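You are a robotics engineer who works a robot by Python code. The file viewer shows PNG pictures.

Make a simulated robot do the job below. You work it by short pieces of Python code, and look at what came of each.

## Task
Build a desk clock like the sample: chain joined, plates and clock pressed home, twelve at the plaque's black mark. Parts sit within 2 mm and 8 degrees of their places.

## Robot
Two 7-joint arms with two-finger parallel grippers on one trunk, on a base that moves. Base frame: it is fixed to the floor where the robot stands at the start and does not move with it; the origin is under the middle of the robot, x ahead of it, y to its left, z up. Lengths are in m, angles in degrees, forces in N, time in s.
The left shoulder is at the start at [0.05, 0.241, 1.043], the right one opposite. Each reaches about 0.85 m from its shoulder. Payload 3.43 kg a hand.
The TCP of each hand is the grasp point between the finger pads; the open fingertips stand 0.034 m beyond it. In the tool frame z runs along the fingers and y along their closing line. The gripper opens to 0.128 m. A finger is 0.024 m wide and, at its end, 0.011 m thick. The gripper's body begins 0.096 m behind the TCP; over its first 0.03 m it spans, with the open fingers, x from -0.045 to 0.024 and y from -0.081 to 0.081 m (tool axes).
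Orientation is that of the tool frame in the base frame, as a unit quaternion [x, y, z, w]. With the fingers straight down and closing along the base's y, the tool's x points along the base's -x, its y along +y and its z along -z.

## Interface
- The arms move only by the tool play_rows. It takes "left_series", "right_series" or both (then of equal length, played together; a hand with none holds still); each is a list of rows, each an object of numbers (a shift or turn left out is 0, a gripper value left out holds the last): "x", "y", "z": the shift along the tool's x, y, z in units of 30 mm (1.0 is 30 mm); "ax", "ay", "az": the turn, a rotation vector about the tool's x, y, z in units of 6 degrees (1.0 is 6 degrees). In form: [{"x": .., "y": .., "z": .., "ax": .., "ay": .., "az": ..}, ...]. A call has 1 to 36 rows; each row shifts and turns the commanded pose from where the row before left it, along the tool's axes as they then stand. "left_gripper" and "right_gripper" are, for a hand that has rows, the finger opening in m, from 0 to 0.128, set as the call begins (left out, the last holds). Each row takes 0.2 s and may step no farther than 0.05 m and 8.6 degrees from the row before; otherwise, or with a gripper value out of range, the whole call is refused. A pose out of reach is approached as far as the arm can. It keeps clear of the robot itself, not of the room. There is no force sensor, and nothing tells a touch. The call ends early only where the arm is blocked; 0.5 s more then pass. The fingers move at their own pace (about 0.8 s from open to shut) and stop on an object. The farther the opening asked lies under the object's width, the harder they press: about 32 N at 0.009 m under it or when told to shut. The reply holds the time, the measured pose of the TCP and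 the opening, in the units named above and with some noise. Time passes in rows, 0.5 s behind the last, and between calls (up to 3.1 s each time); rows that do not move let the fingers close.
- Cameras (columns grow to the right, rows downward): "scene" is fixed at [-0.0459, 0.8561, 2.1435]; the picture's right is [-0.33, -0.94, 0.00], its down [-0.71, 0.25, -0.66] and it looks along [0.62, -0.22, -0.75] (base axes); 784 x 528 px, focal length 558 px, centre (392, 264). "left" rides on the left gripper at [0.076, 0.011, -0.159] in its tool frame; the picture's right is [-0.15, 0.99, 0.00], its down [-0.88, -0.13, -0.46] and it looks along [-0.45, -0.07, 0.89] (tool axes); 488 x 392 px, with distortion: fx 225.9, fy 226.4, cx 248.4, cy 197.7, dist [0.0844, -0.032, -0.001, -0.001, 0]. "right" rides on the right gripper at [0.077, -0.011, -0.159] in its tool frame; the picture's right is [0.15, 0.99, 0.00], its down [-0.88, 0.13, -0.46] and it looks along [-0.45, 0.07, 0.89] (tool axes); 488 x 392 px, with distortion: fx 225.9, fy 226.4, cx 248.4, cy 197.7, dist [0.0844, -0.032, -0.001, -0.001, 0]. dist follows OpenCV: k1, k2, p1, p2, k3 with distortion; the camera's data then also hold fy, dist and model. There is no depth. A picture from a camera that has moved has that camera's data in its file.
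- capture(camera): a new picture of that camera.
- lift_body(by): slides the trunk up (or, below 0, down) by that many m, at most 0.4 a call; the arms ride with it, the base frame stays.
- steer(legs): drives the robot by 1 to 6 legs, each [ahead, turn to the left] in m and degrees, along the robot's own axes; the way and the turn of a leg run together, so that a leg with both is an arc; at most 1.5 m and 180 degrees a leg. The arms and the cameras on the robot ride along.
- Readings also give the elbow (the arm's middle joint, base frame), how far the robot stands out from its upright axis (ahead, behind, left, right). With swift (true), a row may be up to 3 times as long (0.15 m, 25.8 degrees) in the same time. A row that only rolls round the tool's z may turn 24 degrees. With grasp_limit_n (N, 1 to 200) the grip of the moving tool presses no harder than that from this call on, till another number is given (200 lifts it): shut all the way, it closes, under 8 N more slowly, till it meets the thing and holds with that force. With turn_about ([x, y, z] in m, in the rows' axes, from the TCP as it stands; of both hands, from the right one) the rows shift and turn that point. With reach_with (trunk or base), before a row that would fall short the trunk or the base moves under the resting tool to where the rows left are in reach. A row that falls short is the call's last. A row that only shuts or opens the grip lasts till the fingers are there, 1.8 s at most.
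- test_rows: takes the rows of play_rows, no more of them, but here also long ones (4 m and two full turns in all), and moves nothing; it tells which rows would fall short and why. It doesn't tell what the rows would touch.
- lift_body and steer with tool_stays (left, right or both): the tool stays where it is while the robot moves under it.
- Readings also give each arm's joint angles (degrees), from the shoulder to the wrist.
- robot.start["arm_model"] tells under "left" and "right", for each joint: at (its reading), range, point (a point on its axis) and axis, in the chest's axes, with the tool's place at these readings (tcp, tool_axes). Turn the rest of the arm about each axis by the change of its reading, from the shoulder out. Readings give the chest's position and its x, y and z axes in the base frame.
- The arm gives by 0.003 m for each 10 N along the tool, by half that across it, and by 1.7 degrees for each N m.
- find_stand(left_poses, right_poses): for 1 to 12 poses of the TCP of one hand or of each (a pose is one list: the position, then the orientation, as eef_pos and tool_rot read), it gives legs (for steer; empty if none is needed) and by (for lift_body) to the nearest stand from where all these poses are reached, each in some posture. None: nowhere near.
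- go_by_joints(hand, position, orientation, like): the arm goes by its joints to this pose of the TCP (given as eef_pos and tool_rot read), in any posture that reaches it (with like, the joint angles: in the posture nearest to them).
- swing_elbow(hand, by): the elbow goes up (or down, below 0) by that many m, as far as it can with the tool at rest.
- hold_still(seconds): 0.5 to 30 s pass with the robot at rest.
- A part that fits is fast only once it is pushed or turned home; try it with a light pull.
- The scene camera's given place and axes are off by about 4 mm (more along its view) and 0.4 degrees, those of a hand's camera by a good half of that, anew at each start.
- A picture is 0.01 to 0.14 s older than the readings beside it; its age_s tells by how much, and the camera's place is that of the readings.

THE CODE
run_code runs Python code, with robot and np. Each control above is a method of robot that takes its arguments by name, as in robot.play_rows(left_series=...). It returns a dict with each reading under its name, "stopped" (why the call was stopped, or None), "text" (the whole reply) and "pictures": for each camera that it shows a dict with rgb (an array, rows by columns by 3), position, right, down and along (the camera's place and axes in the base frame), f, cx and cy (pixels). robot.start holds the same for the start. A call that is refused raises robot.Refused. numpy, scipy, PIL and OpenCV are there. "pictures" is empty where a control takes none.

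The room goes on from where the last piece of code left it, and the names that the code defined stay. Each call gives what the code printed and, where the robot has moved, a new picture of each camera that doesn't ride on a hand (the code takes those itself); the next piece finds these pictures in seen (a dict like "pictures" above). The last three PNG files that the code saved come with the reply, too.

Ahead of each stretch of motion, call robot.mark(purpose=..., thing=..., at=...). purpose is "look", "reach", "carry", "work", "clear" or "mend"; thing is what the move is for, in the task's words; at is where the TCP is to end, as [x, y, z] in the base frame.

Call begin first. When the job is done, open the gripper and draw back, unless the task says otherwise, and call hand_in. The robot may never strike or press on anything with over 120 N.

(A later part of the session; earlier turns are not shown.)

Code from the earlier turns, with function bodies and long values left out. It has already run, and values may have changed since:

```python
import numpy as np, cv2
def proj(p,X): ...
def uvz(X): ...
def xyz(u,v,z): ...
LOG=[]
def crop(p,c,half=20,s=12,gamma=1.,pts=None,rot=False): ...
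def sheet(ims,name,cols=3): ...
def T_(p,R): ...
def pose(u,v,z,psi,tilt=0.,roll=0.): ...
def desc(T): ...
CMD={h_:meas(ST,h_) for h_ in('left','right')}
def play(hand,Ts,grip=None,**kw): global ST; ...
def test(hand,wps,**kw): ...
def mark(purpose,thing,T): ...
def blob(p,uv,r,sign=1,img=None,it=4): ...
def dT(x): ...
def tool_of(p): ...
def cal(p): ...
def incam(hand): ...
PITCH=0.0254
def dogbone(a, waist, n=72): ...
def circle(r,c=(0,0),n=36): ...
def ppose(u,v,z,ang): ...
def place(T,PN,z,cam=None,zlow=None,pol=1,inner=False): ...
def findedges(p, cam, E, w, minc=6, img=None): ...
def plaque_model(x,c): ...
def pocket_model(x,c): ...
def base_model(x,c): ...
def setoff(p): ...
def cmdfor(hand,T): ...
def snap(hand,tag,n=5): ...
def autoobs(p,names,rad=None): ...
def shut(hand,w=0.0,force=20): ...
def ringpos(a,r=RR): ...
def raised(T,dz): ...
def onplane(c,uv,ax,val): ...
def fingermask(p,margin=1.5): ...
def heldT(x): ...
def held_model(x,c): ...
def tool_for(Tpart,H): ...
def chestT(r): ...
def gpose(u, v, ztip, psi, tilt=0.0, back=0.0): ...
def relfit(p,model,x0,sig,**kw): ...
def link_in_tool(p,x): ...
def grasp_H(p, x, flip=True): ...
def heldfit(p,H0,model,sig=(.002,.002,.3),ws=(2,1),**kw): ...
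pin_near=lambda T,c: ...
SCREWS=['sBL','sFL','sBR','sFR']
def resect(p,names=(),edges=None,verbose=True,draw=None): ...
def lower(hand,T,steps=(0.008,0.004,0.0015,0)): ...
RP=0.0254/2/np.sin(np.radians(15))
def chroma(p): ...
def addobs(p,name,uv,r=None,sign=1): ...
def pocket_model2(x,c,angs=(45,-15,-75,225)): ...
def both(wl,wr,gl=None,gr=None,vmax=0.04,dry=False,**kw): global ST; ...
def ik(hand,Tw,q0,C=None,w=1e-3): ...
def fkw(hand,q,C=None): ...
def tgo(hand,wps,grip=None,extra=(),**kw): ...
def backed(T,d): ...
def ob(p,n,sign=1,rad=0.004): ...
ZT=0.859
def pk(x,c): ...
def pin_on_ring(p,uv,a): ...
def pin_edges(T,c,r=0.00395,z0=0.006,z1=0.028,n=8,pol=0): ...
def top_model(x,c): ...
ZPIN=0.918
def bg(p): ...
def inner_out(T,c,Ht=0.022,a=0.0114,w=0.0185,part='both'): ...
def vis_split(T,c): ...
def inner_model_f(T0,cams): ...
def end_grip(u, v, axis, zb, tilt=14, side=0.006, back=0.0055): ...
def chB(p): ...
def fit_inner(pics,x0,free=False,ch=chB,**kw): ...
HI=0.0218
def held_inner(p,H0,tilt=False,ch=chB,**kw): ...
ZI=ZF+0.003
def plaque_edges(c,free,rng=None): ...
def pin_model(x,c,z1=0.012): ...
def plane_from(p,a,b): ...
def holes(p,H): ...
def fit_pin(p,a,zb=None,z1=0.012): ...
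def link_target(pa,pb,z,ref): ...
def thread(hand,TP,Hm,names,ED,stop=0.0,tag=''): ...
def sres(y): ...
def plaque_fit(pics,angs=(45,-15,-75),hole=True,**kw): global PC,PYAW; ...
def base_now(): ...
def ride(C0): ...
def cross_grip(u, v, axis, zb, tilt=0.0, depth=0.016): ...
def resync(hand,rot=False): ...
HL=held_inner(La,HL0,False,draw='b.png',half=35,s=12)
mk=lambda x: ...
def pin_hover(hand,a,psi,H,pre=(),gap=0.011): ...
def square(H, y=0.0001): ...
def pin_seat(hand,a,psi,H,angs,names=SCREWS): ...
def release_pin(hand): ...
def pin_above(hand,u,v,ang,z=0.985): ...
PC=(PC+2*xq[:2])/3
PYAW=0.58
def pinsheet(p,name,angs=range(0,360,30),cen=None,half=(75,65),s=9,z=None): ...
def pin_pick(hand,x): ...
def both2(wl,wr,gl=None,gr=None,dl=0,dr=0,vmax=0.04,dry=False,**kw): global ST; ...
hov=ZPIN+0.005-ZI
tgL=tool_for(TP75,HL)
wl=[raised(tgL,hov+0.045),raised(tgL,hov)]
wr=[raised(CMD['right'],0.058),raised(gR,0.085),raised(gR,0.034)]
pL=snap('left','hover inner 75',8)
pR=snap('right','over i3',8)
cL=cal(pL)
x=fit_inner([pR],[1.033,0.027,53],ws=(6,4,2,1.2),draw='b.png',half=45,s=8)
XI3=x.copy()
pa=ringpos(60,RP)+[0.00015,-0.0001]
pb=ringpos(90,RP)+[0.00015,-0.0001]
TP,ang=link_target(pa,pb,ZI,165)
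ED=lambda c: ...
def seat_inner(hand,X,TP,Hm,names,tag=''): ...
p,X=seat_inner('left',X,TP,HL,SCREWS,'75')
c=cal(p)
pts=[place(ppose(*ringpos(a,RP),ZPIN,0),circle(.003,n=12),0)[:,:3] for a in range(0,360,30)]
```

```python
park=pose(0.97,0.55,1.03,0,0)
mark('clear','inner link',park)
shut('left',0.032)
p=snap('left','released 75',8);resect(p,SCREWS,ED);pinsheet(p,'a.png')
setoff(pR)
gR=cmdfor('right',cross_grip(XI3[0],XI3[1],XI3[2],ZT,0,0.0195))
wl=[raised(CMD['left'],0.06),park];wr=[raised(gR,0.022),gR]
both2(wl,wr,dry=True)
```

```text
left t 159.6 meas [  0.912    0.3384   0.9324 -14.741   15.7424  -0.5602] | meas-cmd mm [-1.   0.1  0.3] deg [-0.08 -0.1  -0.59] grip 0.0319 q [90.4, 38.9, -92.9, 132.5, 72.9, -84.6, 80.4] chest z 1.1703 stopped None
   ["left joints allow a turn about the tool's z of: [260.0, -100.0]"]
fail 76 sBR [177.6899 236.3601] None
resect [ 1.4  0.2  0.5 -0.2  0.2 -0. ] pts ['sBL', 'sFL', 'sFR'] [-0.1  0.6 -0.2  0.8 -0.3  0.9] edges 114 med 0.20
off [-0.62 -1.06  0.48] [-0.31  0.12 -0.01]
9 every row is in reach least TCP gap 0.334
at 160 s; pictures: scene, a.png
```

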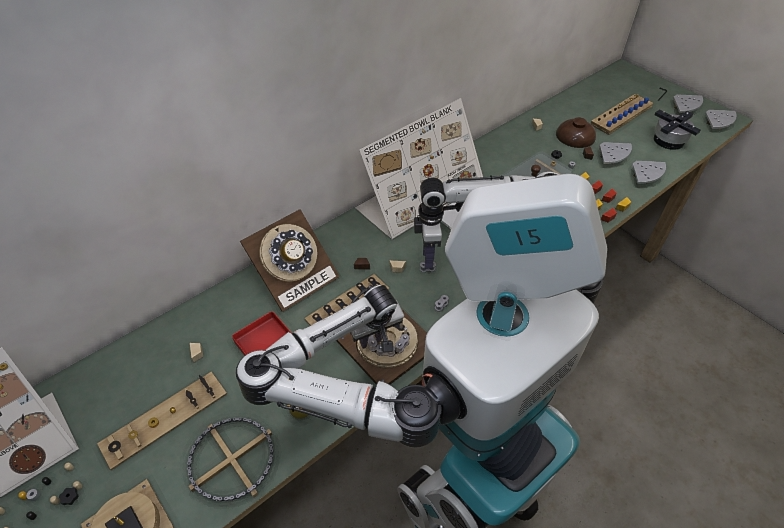

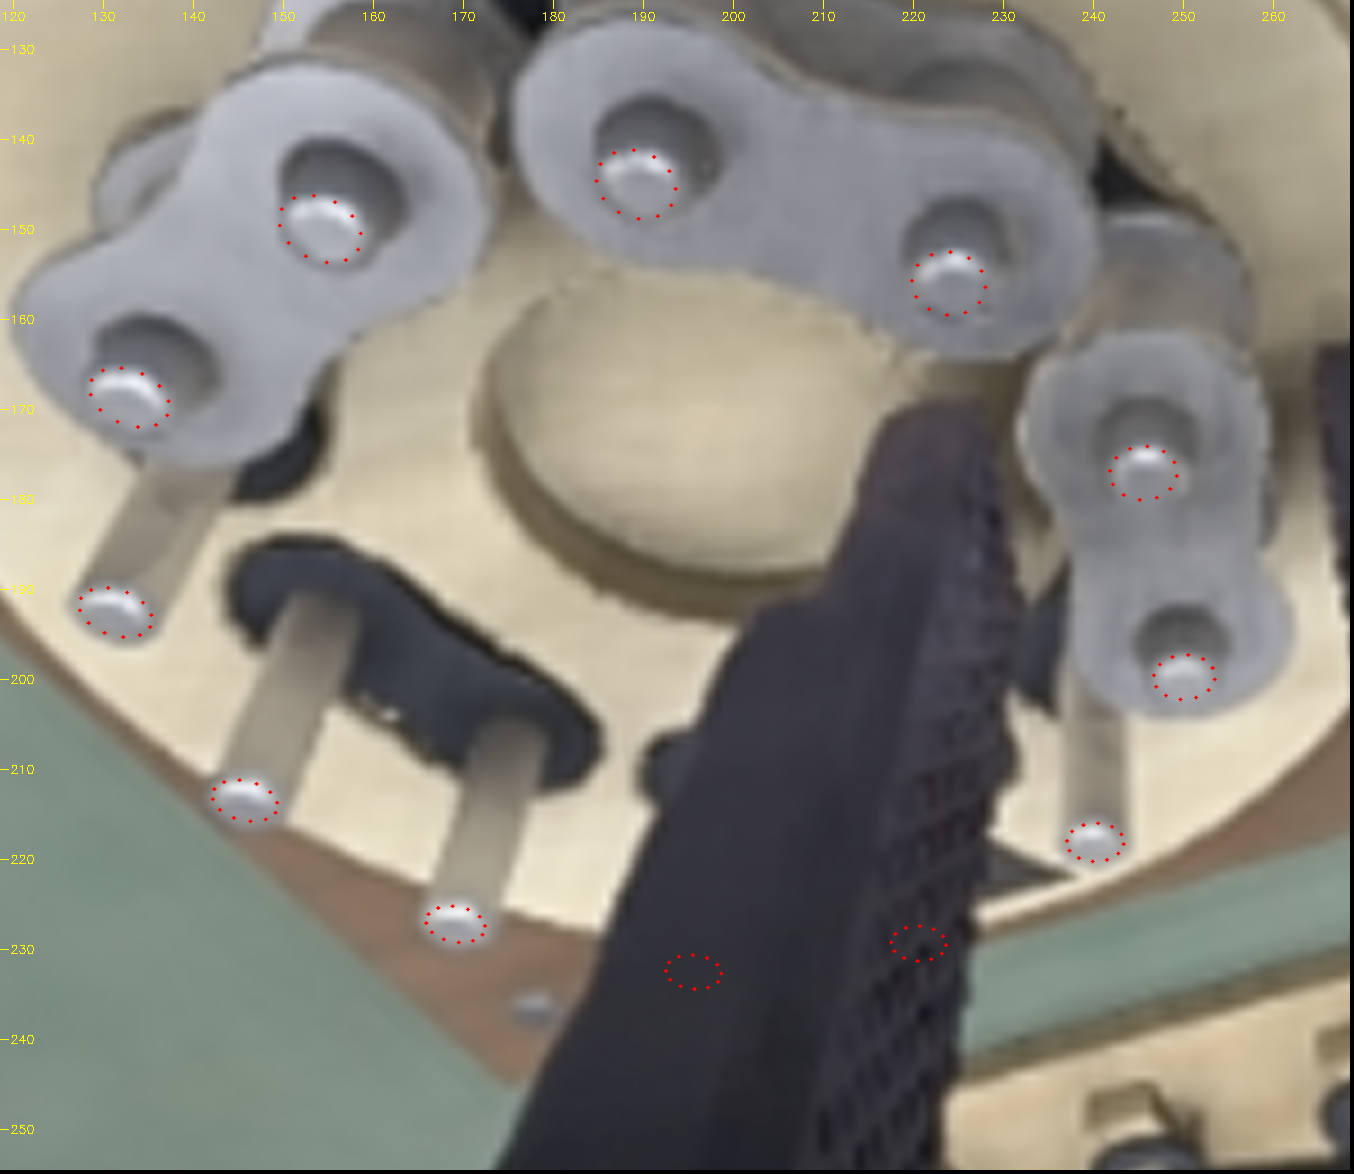

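```python
r=both2(wl,wr)
pR2=snap('right','around i3',8);pC=snap('left','park over clock',8)
x=fit_inner([pR2],XI3[:3],ws=(3,2,1.2),draw='b.png',half=45,s=8)
Hh=np.linalg.inv(tool_of(pR2))@ppose(x[0],x[1],ZT,x[2]+180);print(np.round(Hh,4))
sheet([crop(pC,(244,196),(243,195),3,.8)],'a.png',1)
```

```text
9 every row is in reach least TCP gap 0.334
left t 161.8 meas [ 0.9705  0.5503  1.0294  0.0144 -0.5563 -0.4782] | meas-cmd mm [ 0.5  0.3 -0.6] deg [ 0.01 -0.56 -0.48] grip 0.0319 q [99.4, 63.2, -83.7, 107.2, 99.1, -102.8, 45.7] chest z 1.1697 stopped None
   ["left joints allow a turn about the tool's z of: [210.0, -120.0]", "right joints allow a turn about the tool's z of: [170.0, -170.0]"]
right t 161.8 meas [ 1.0316  0.0279  0.8961 53.9073  0.1816 -0.1399] | meas-cmd mm [0.2 0.  1.3] deg [ 0.03 -0.14 -0.22] grip 0.0392 q [88.9, 42.3, -95.0, 95.2, 88.4, -84.2, -1.3] chest z 1.1697 stopped None
   ["left joints allow a turn about the tool's z of: [210.0, -120.0]", "right joints allow a turn about the tool's z of: [170.0, -170.0]"]
fit [ 1.0316  0.028  53.5436  0.0218  0.0112  0.018 ] sd [0.     0.0001 0.2139 0.     0.     0.0001] n 80 med px 0.10
[[ 1.      0.0054 -0.0048  0.0003]
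 [ 0.0054 -1.     -0.003   0.001 ]
 [-0.0048  0.0029 -1.      0.0375]
 [ 0.      0.      0.      1.    ]]
at 162 s; pictures: scene, b.png, a.png
```

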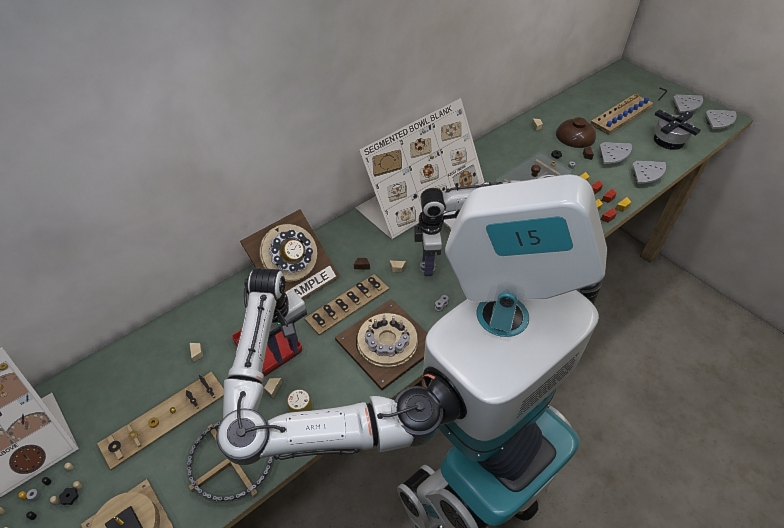

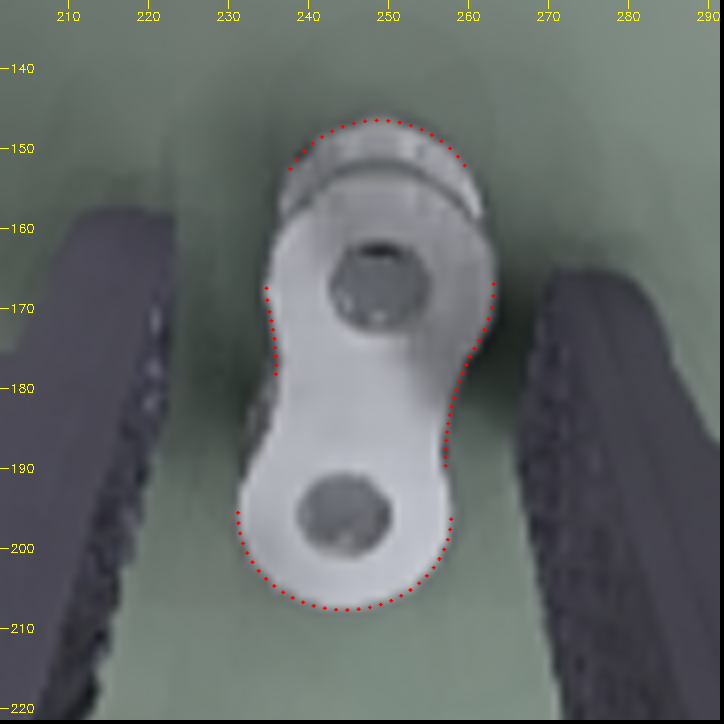

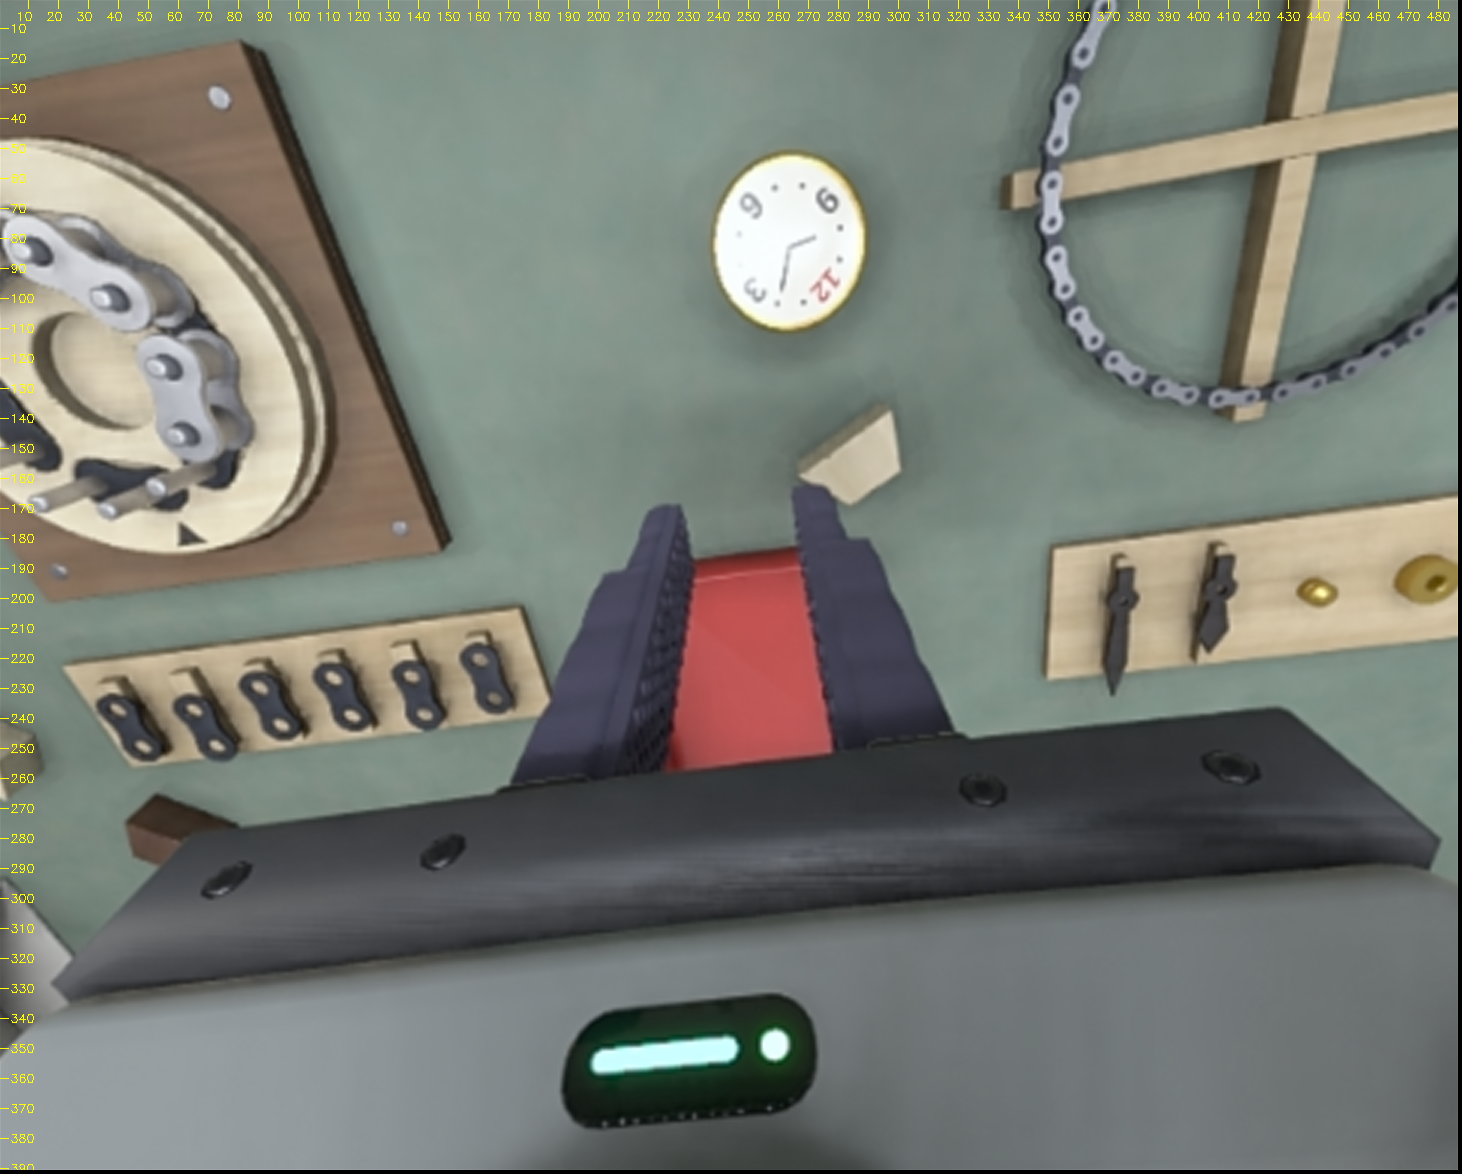

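```python
mark('reach','inner link',CMD['right'])
shut('right',0,18)
p=snap('right','gripped i3',8)
H0=Hh.copy();H0[1,3]=0
HR=held_inner(p,H0,False,draw='a.png',half=40,s=10);print(np.round(HR,4),holes(p,HR))
TP=ppose(*ringpos(-45),ZI,45+PYAW+180);tg=tool_for(TP,HR);print(desc(tg))
wr=[raised(CMD['right'],0.085),raised(tg,hov+0.035),raised(tg,hov)]
test('right',wr+[tg],vmax=0.035)
```

```text
right t 163.3 meas [ 1.0312  0.0275  0.8961 53.9076  0.2025 -0.3007] | meas-cmd mm [-0.2 -0.4  1.3] deg [ 0.03 -0.12 -0.39] grip 0.023 q [88.9, 42.4, -95.0, 95.3, 88.4, -84.2, -1.3] chest z 1.1697 stopped None
   ["right joints allow a turn about the tool's z of: [170.0, -170.0]"]
fit [ 0.     -0.0002  0.497   0.    ] sd [0.0001 0.0001 0.4107 0.001 ] n 46 med px 0.19
[[ 1.     -0.0033 -0.0048  0.0003]
 [-0.0033 -1.     -0.003   0.0002]
 [-0.0048  0.003  -1.      0.0375]
 [ 0.      0.      0.      1.    ]] [[243.6262 195.7498]
 [247.571  167.142 ]]
[ 0.9394  0.258   0.9281 45.3937  0.2731 -0.1692]
13 every row is in reach
at 163 s; pictures: scene, a.png
```

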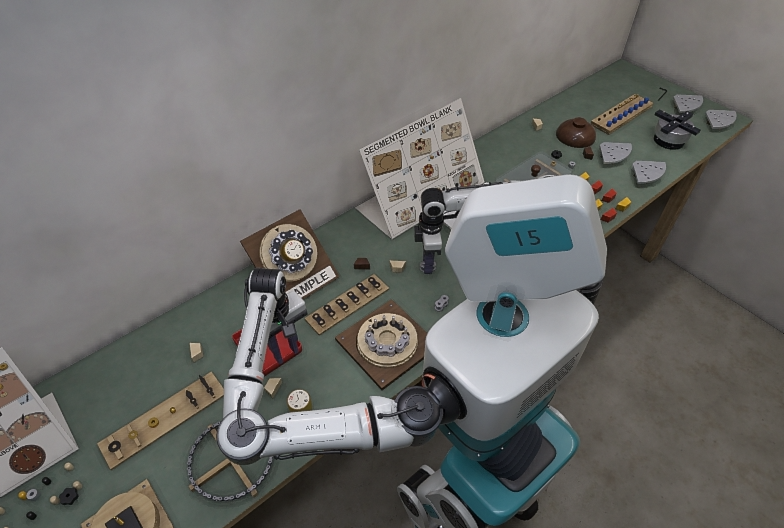

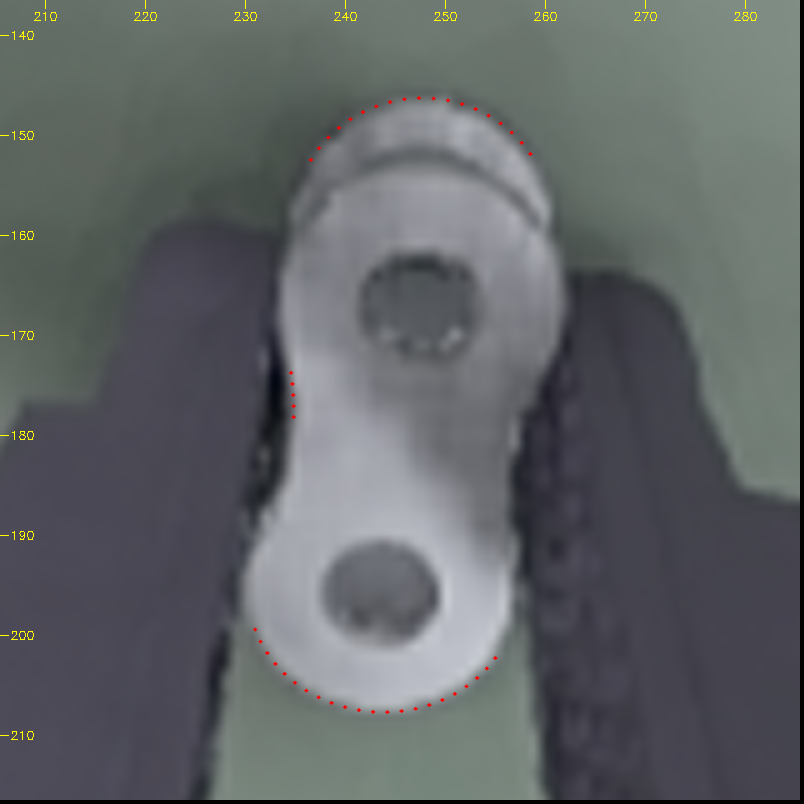

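```python
def inner_carry(hand,a,psi,H,names=SCREWS,lift=0.085):
    TP=ppose(*ringpos(a),ZI,psi+PYAW+180);tg=tool_for(TP,H);mark('carry','inner link',tg)
    tgo(hand,[raised(CMD[hand],lift),raised(tg,hov+0.035),raised(tg,hov)],extra=[tg],vmax=0.035)
    p=snap(hand,'hover inner %d'%a,8);resect(p,names,ED);c=cal(p)
    pts=[place(ppose(*ringpos(a_,RP),ZPIN,0),circle(.003,n=12),0)[:,:3] for a_ in range(0,360,30)]
    sheet([crop(p,proj(c,xyz(*PC,0.9))[0],(135,125),5,.8,proj(c,np.vstack(pts+[ED(c)[:,:3]])))],'a.png',1)
    print(holes(p,H));return p
p=inner_carry('right',-45,45,HR)
```

```text
13 every row is in reach
right t 166.1 meas [ 0.9385  0.2591  0.9601 45.5416  0.3518 -0.5067] | meas-cmd mm [-0.9  1.1 -0.4] deg [ 0.15  0.08 -0.34] grip 0.023 q [95.7, 10.2, -91.2, 97.5, 95.0, -89.2, 41.3] chest z 1.1702 stopped None
   ["right joints allow a turn about the tool's z of: [130.0, -210.0]"]
resect [-0.3  0.2  0.8  0.7  0.2 -0.1] pts ['sFL', 'sBR', 'sFR'] [ 0.1  0.2  0.1 -0.  -0.2  0. ] edges 131 med 0.21
[[243.449  195.5207]
 [247.6034 168.2363]]
at 166 s; pictures: scene, a.png
```

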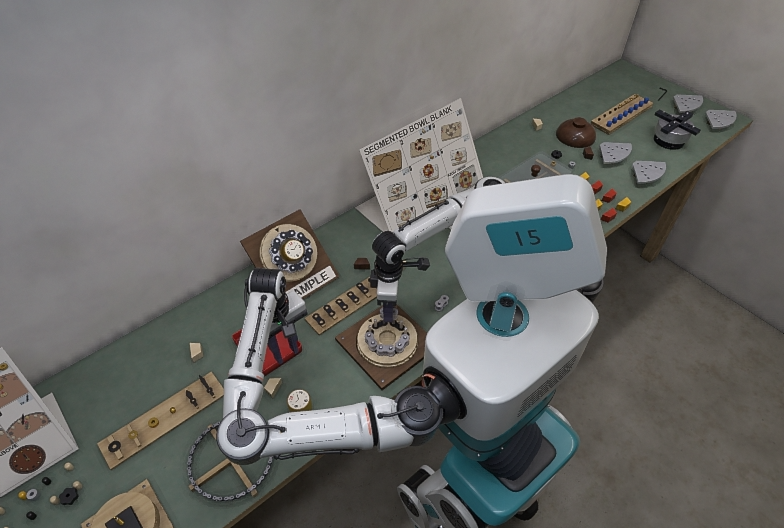

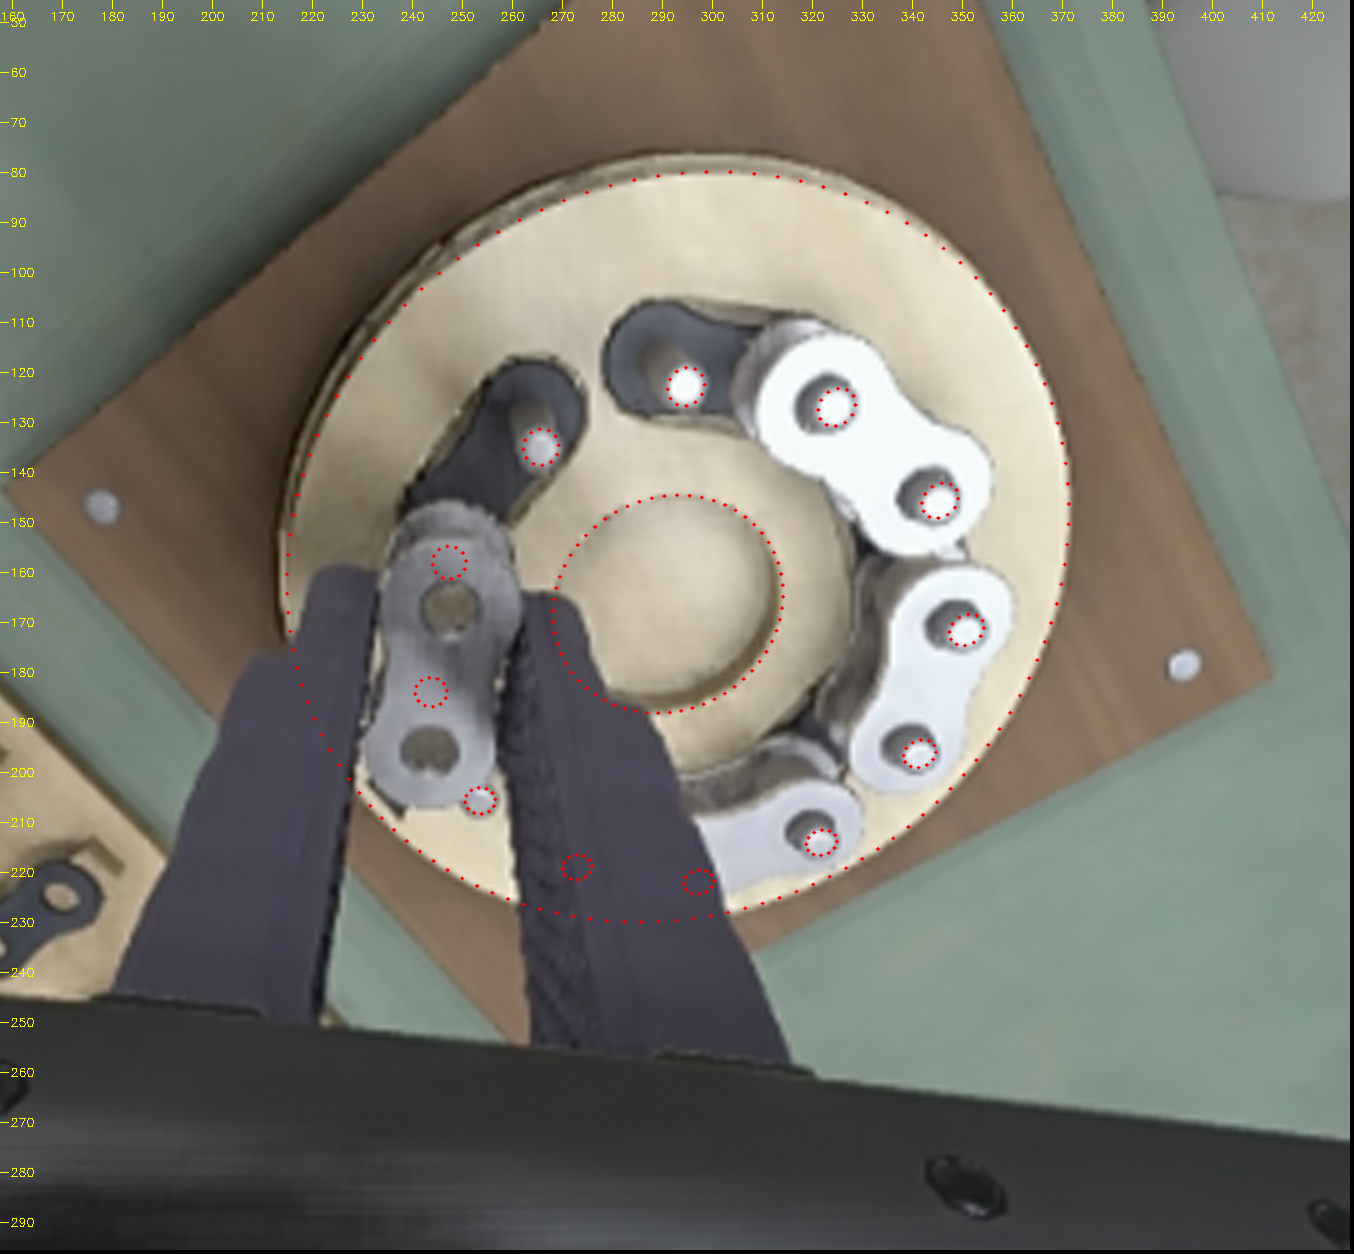

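```python
def heldsheet(p,H,name='b.png',a=0.0113,w=0.018,zt=None,s=12):
    c=incam(p['hand']);zt=HI if zt is None else zt
    pts=np.vstack([place(H,dogbone(a,w),zt)[:,:3],place(H,dogbone(a,w),0)[:24,:3]]+[place(H@T_([sg*PITCH/2,0,0],np.eye(3)),circle(.0046,n=16),zt)[:,:3] for sg in(-1,1)])
    sheet([crop(p,(246,177),(26,38),s,.8),crop(p,(246,177),(26,38),s,.8,proj(c,pts))],name,2)
heldsheet(p,HR)
```

```text
at 166 s; pictures: b.png
```

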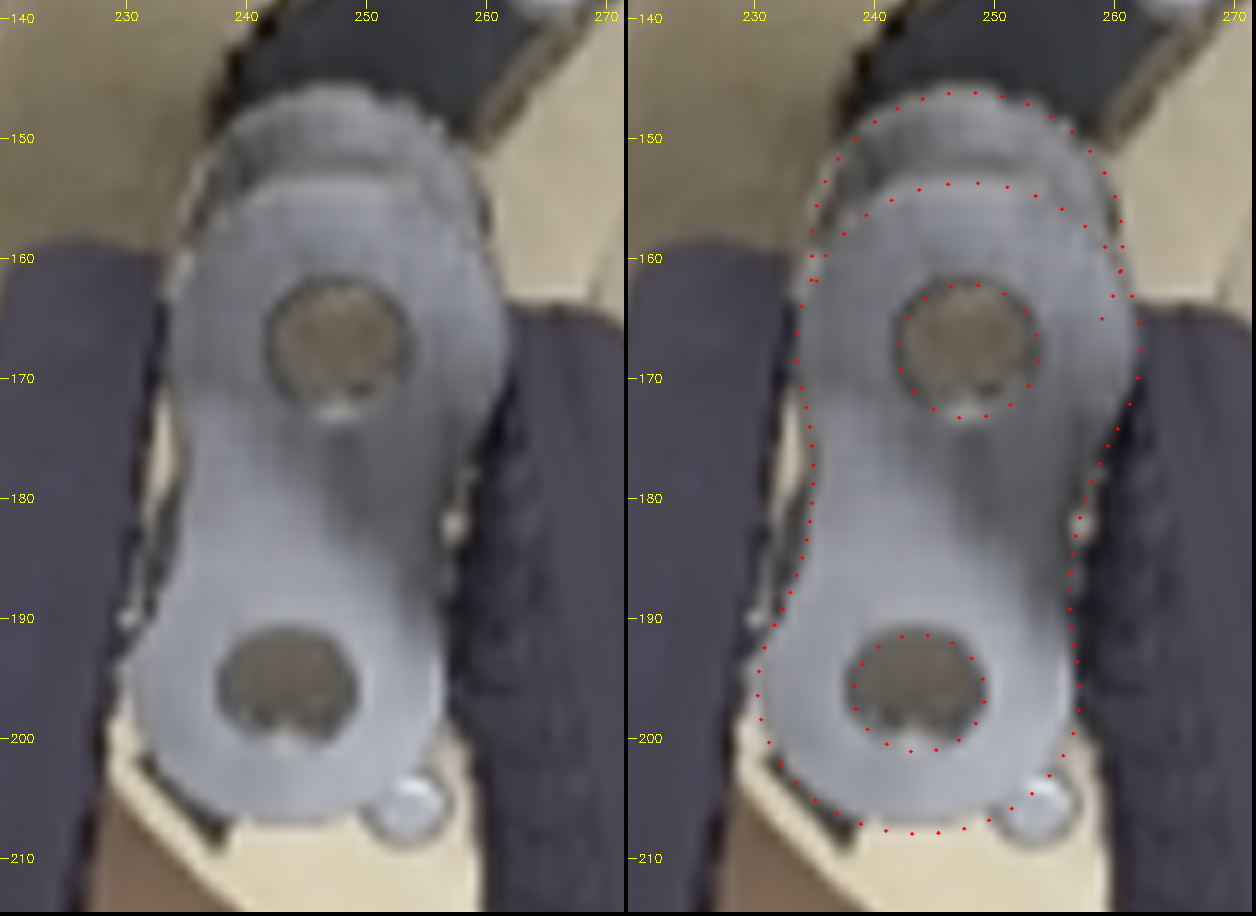

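```python
def inner_put(hand,p,a,psi,H,names=SCREWS,pa=None,pb=None):
    setoff(p)
    pa=ringpos(a-15,RP) if pa is None else pa;pb=ringpos(a+15,RP) if pb is None else pb
    TP,ang=link_target(pa,pb,ZI,psi+180);mark('carry','inner link',tool_for(TP,H))
    h0=holes(p,H)
    p,X=thread(hand,TP,H,names,ED,tag=str(a));heldsheet(p,H)
    if X[2]<ZPIN-0.0045 and np.abs(holes(p,H)-h0).max()<1.3:
        p,X=seat_inner(hand,X,TP,H,names,str(a));pinsheet(p,'a.png',half=(80,70),s=8)
    else: print('NOT lowered further')
    return p,X,TP
p,X,TP=inner_put('right',p,-45,45,HR)
```

```text
off [-0.8   0.02 -0.17] [-0.32 -0.28  0.03]
right t 167.4 meas [ 0.9404  0.2577  0.9507 45.5399  0.3174  0.065 ] | meas-cmd mm [ 0.2 -0.3  1.1] deg [ 0.18  0.01 -0.19] grip 0.023 q [94.5, 10.5, -91.8, 97.5, 94.1, -88.3, 40.9] chest z 1.1702 stopped None
   ["right joints allow a turn about the tool's z of: [130.0, -210.0]"]
resect [0.9 1.3 1.1 1.5 0.6 0.4] pts ['sFL', 'sBR', 'sFR'] [-0.   0.3  0.  -0.2  0.  -0. ] edges 127 med 0.25
part at [0.9391 0.2574 0.9128] target [0.9393 0.2579 0.8906] [[243.4481 195.4343]
 [247.5031 165.7717]]
NOT lowered further
at 167 s; pictures: scene, b.png
```

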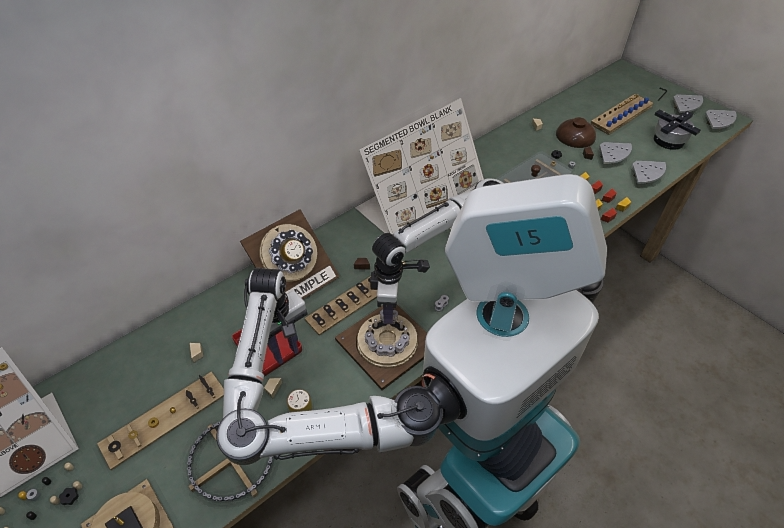

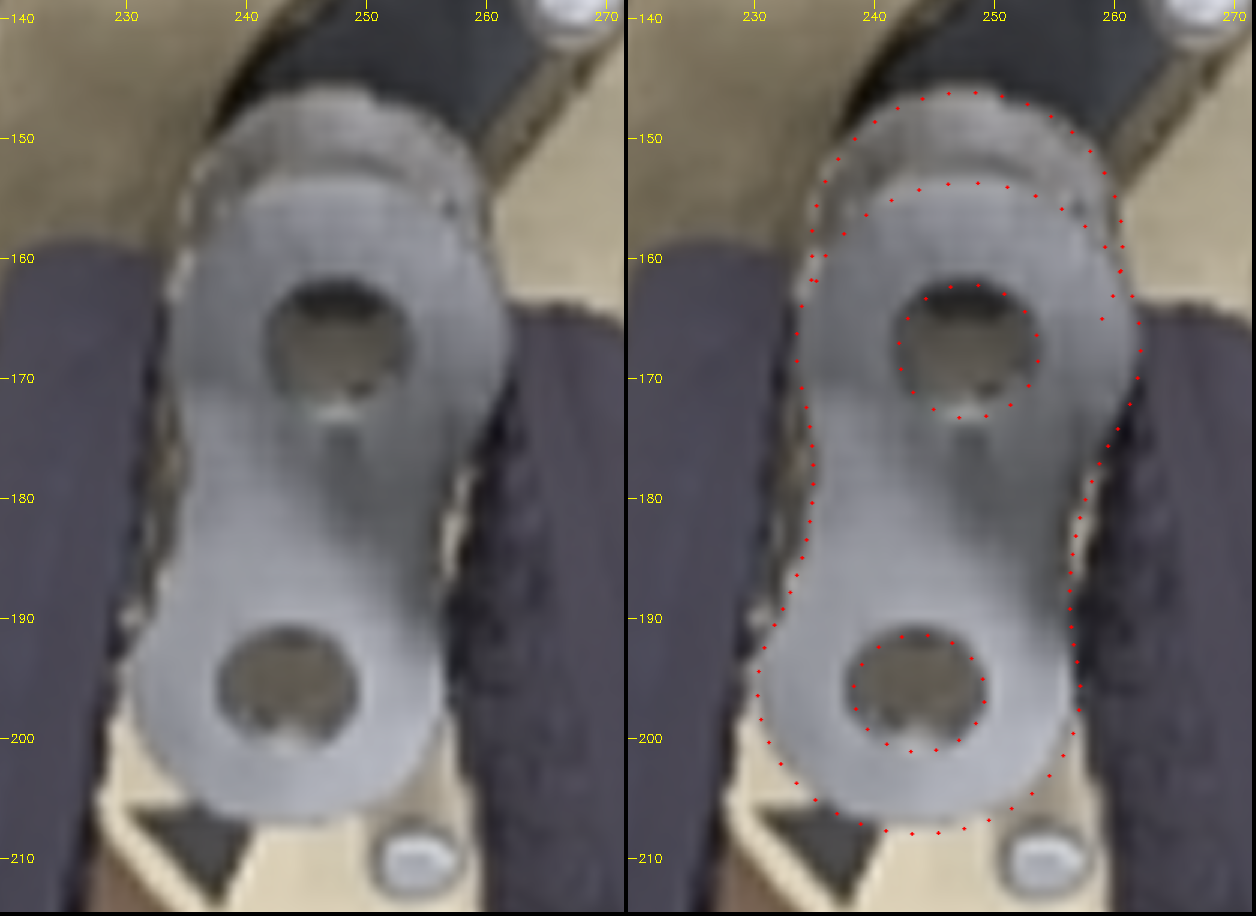

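```python
p,X=seat_inner('right',X,TP,HR,SCREWS,'-45');pinsheet(p,'a.png',half=(80,70),s=8)
def inner_put(hand,p,a,psi,H,names=SCREWS,pa=None,pb=None):
    setoff(p)
    pa=ringpos(a-15,RP) if pa is None else pa;pb=ringpos(a+15,RP) if pb is None else pb
    TP,ang=link_target(pa,pb,ZI,psi+180);mark('carry','inner link',tool_for(TP,H))
    h0=holes(p,H)
    p,X=thread(hand,TP,H,names,ED,tag=str(a));heldsheet(p,H)
    if X[2]<ZPIN-0.0042 and np.abs(holes(p,H)-h0)[0].max()<0.7:
        p,X=seat_inner(hand,X,TP,H,names,str(a));pinsheet(p,'a.png',half=(80,70),s=8)
    else: print('NOT lowered further')
    return p,X,TP
```

```text
right t 168.6 meas [ 0.94    0.2576  0.9282 45.4442  0.3175  0.0653] | meas-cmd mm [-0.4 -0.8  1. ] deg [ 0.09  0.01 -0.19] grip 0.023 q [92.3, 10.4, -93.4, 97.3, 91.7, -86.6, 40.9] chest z 1.1702 stopped None
   ["right joints allow a turn about the tool's z of: [130.0, -210.0]"]
resect [-0.3  0.7  0.2  1.6  0.2 -0. ] pts ['sFL', 'sBR', 'sFR'] [ 0.1  0.3  0.   0.1 -0.1 -0.1] edges 129 med 0.20
Traceback (most recent call last):
  File "code100", line 1, in <module>
    p,X=seat_inner('right',X,TP,HR,SCREWS,'-45');pinsheet(p,'a.png',half=(80,70),s=8)
        ~~~~~~~~~~^^^^^^^^^^^^^^^^^^^^^^^^^^^^^^
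  File "code93", line 7, in seat_inner
    p=snap(hand,'seat '+tag);resect(p,names,ED);X=uvz((tool_of(p)@Hm)[:3,3]);print('part at',X,'target',uvz(TP[:3,3]),holes(p,Hm))
                                                                                                                      ~~~~~^^^^^^
  File "code63", line 9, in holes
    c=incam(p['hand']);return np.array([blob(p,proj(c,(H@[s*PITCH/2,0,HI-.001,1])[:3])[0],4.5,-1) for s in(-1,1)])
                              ~~~~~~~~^^^^^^^^^^^^^^^^^^^^^^^^^^^^^^^^^^^^^^^^^^^^^^^^^^^^^^^^^^^^^^^^^^^^^^^^^^^^
ValueError: setting an array element with a sequence. The requested array has an inhomogeneous shape after 1 dimensions. The detected shape was (2,) + inhomogeneous part.
at 169 s; pictures: scene
```

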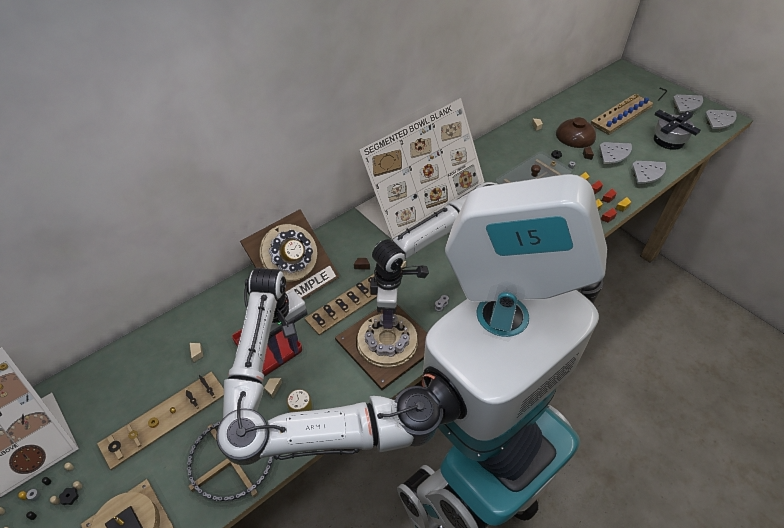

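```python
def holes(p,H):
    c=incam(p['hand']);o=[blob(p,proj(c,(H@[s*PITCH/2,0,HI-.001,1])[:3])[0],4.5,-1) for s in(-1,1)]
    return np.array([[np.nan]*2 if q is None else q for q in o])
def inner_put(hand,p,a,psi,H,names=SCREWS,pa=None,pb=None):
    setoff(p)
    pa=ringpos(a-15,RP) if pa is None else pa;pb=ringpos(a+15,RP) if pb is None else pb
    TP,ang=link_target(pa,pb,ZI,psi+180);mark('carry','inner link',tool_for(TP,H))
    h0=holes(p,H)
    p,X=thread(hand,TP,H,names,ED,tag=str(a));heldsheet(p,H)
    if X[2]<ZPIN-0.0042 and np.abs(holes(p,H)-h0)[0].max()<0.7:
        p,X=seat_inner(hand,X,TP,H,names,str(a));pinsheet(p,'a.png',half=(80,70),s=8)
    else: print('NOT lowered further')
    return p,X,TP
p=LOG[-1];print(uvz((tool_of(p)@HR)[:3,3]));pinsheet(p,'a.png',half=(80,70),s=8)
```

```text
[0.9398 0.2577 0.8907]
at 169 s; pictures: a.png
```

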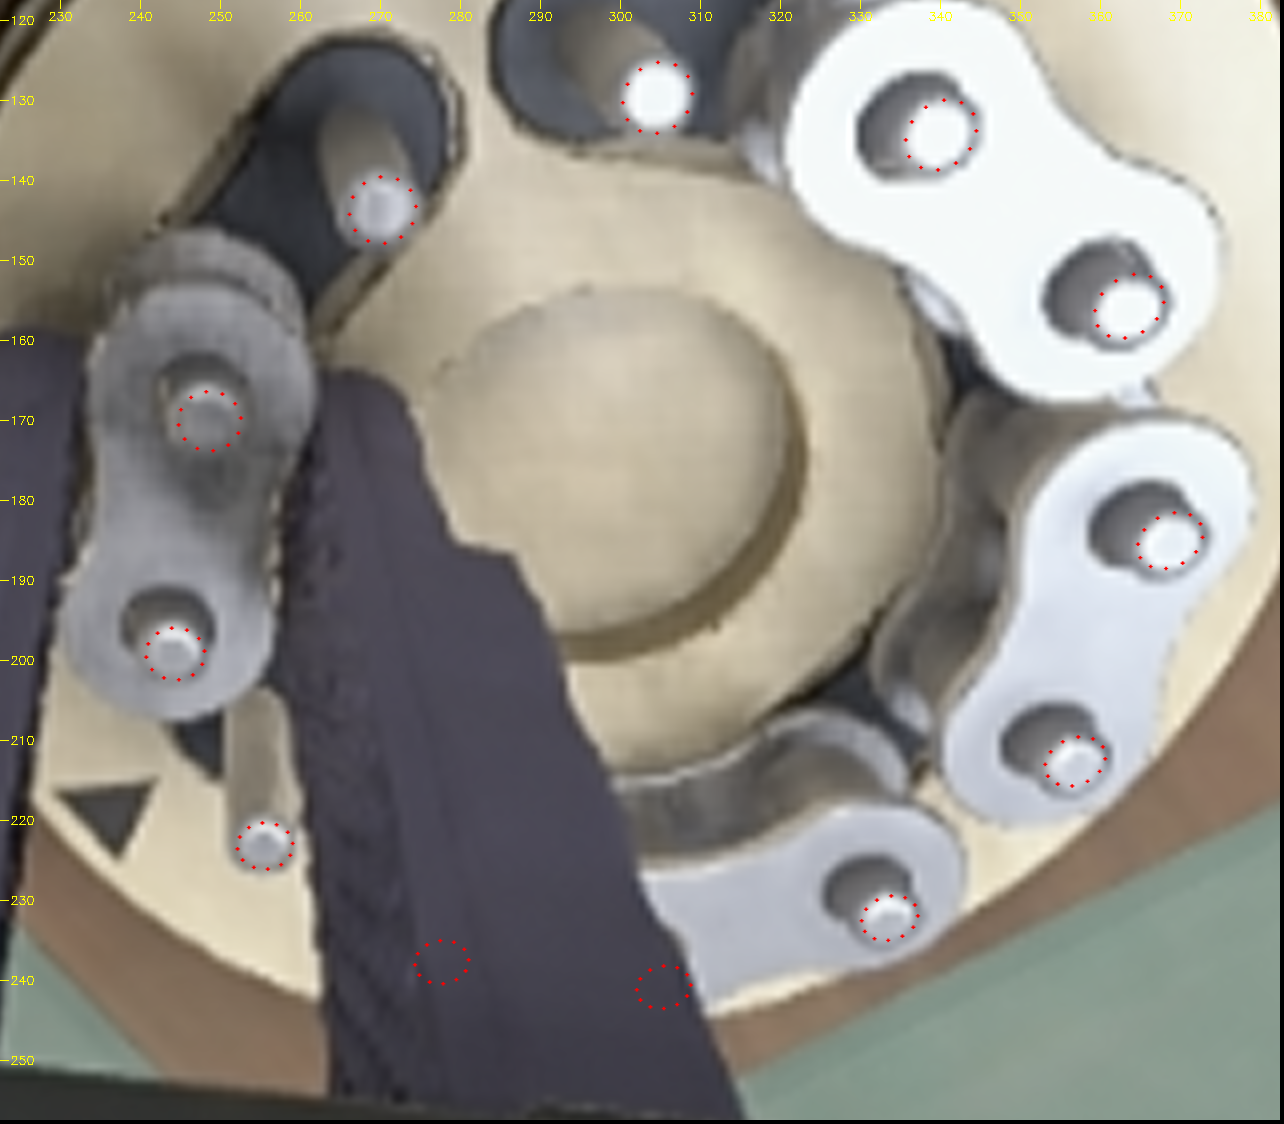

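```python
def inner_next(hand,u,v,axis):
    mark('clear','inner link',raised(CMD[hand],0.055));shut(hand,0.034)
    p0=snap(hand,'released',8);resect(p0,SCREWS,ED);pinsheet(p0,'a.png',half=(80,70),s=8)
    g=cross_grip(u,v,axis,ZT,0,0.0195);mark('reach','inner link',g)
    tgo(hand,[raised(CMD[hand],0.06),raised(g,0.085),raised(g,0.034)],grip=0.040,extra=[g])
    p=snap(hand,'over link',8);x=fit_inner([p],[u,v,axis],ws=(6,4,2,1.2),draw='b.png',half=45,s=8);return p,x
g=cross_grip(0.907,0.090,98,ZT,0,0.0195)
tg=tool_for(ppose(*ringpos(15),ZI,105+PYAW+180),HR)
test('right',[raised(CMD['right'],0.06),raised(g,0.085),g,raised(g,0.085),raised(tg,0.06),tg])
pR,x=inner_next('right',0.907,0.090,98)
```

```text
22 every row is in reach
right t 169.4 meas [ 0.941   0.2577  0.9277 45.5399  0.3174  0.065 ] | meas-cmd mm [ 0.7 -0.6  0.5] deg [ 0.18  0.01 -0.19] grip 0.0341 q [92.2, 10.3, -93.5, 97.3, 91.6, -86.5, 40.9] chest z 1.1702 stopped None
   ["right joints allow a turn about the tool's z of: [130.0, -210.0]"]
resect [ 0.5  1.1  2.5  0.9  0.7 -0.2] pts ['sFL', 'sBR', 'sFR'] [ 0.2  0.3  0.1  0.  -0.1 -0. ] edges 126 med 0.20
13 every row is in reach
right t 172.3 meas [ 0.9076  0.0895  0.93   98.0304 -0.2557 -0.0168] | meas-cmd mm [ 0.6 -0.5  0.7] deg [ 0.03 -0.26 -0.02] grip 0.0403 q [89.7, 42.9, -90.4, 122.6, 89.4, -89.8, -18.8] chest z 1.17 stopped None
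   ["right joints allow a turn about the tool's z of: [190.0, -150.0]"]
fit [ 0.9046  0.0904 99.1159  0.0218  0.0114  0.0185] sd [0.0001 0.0001 0.3075 0.     0.0001 0.0002] n 80 med px 0.11
at 172 s; pictures: scene, a.png, b.png
```

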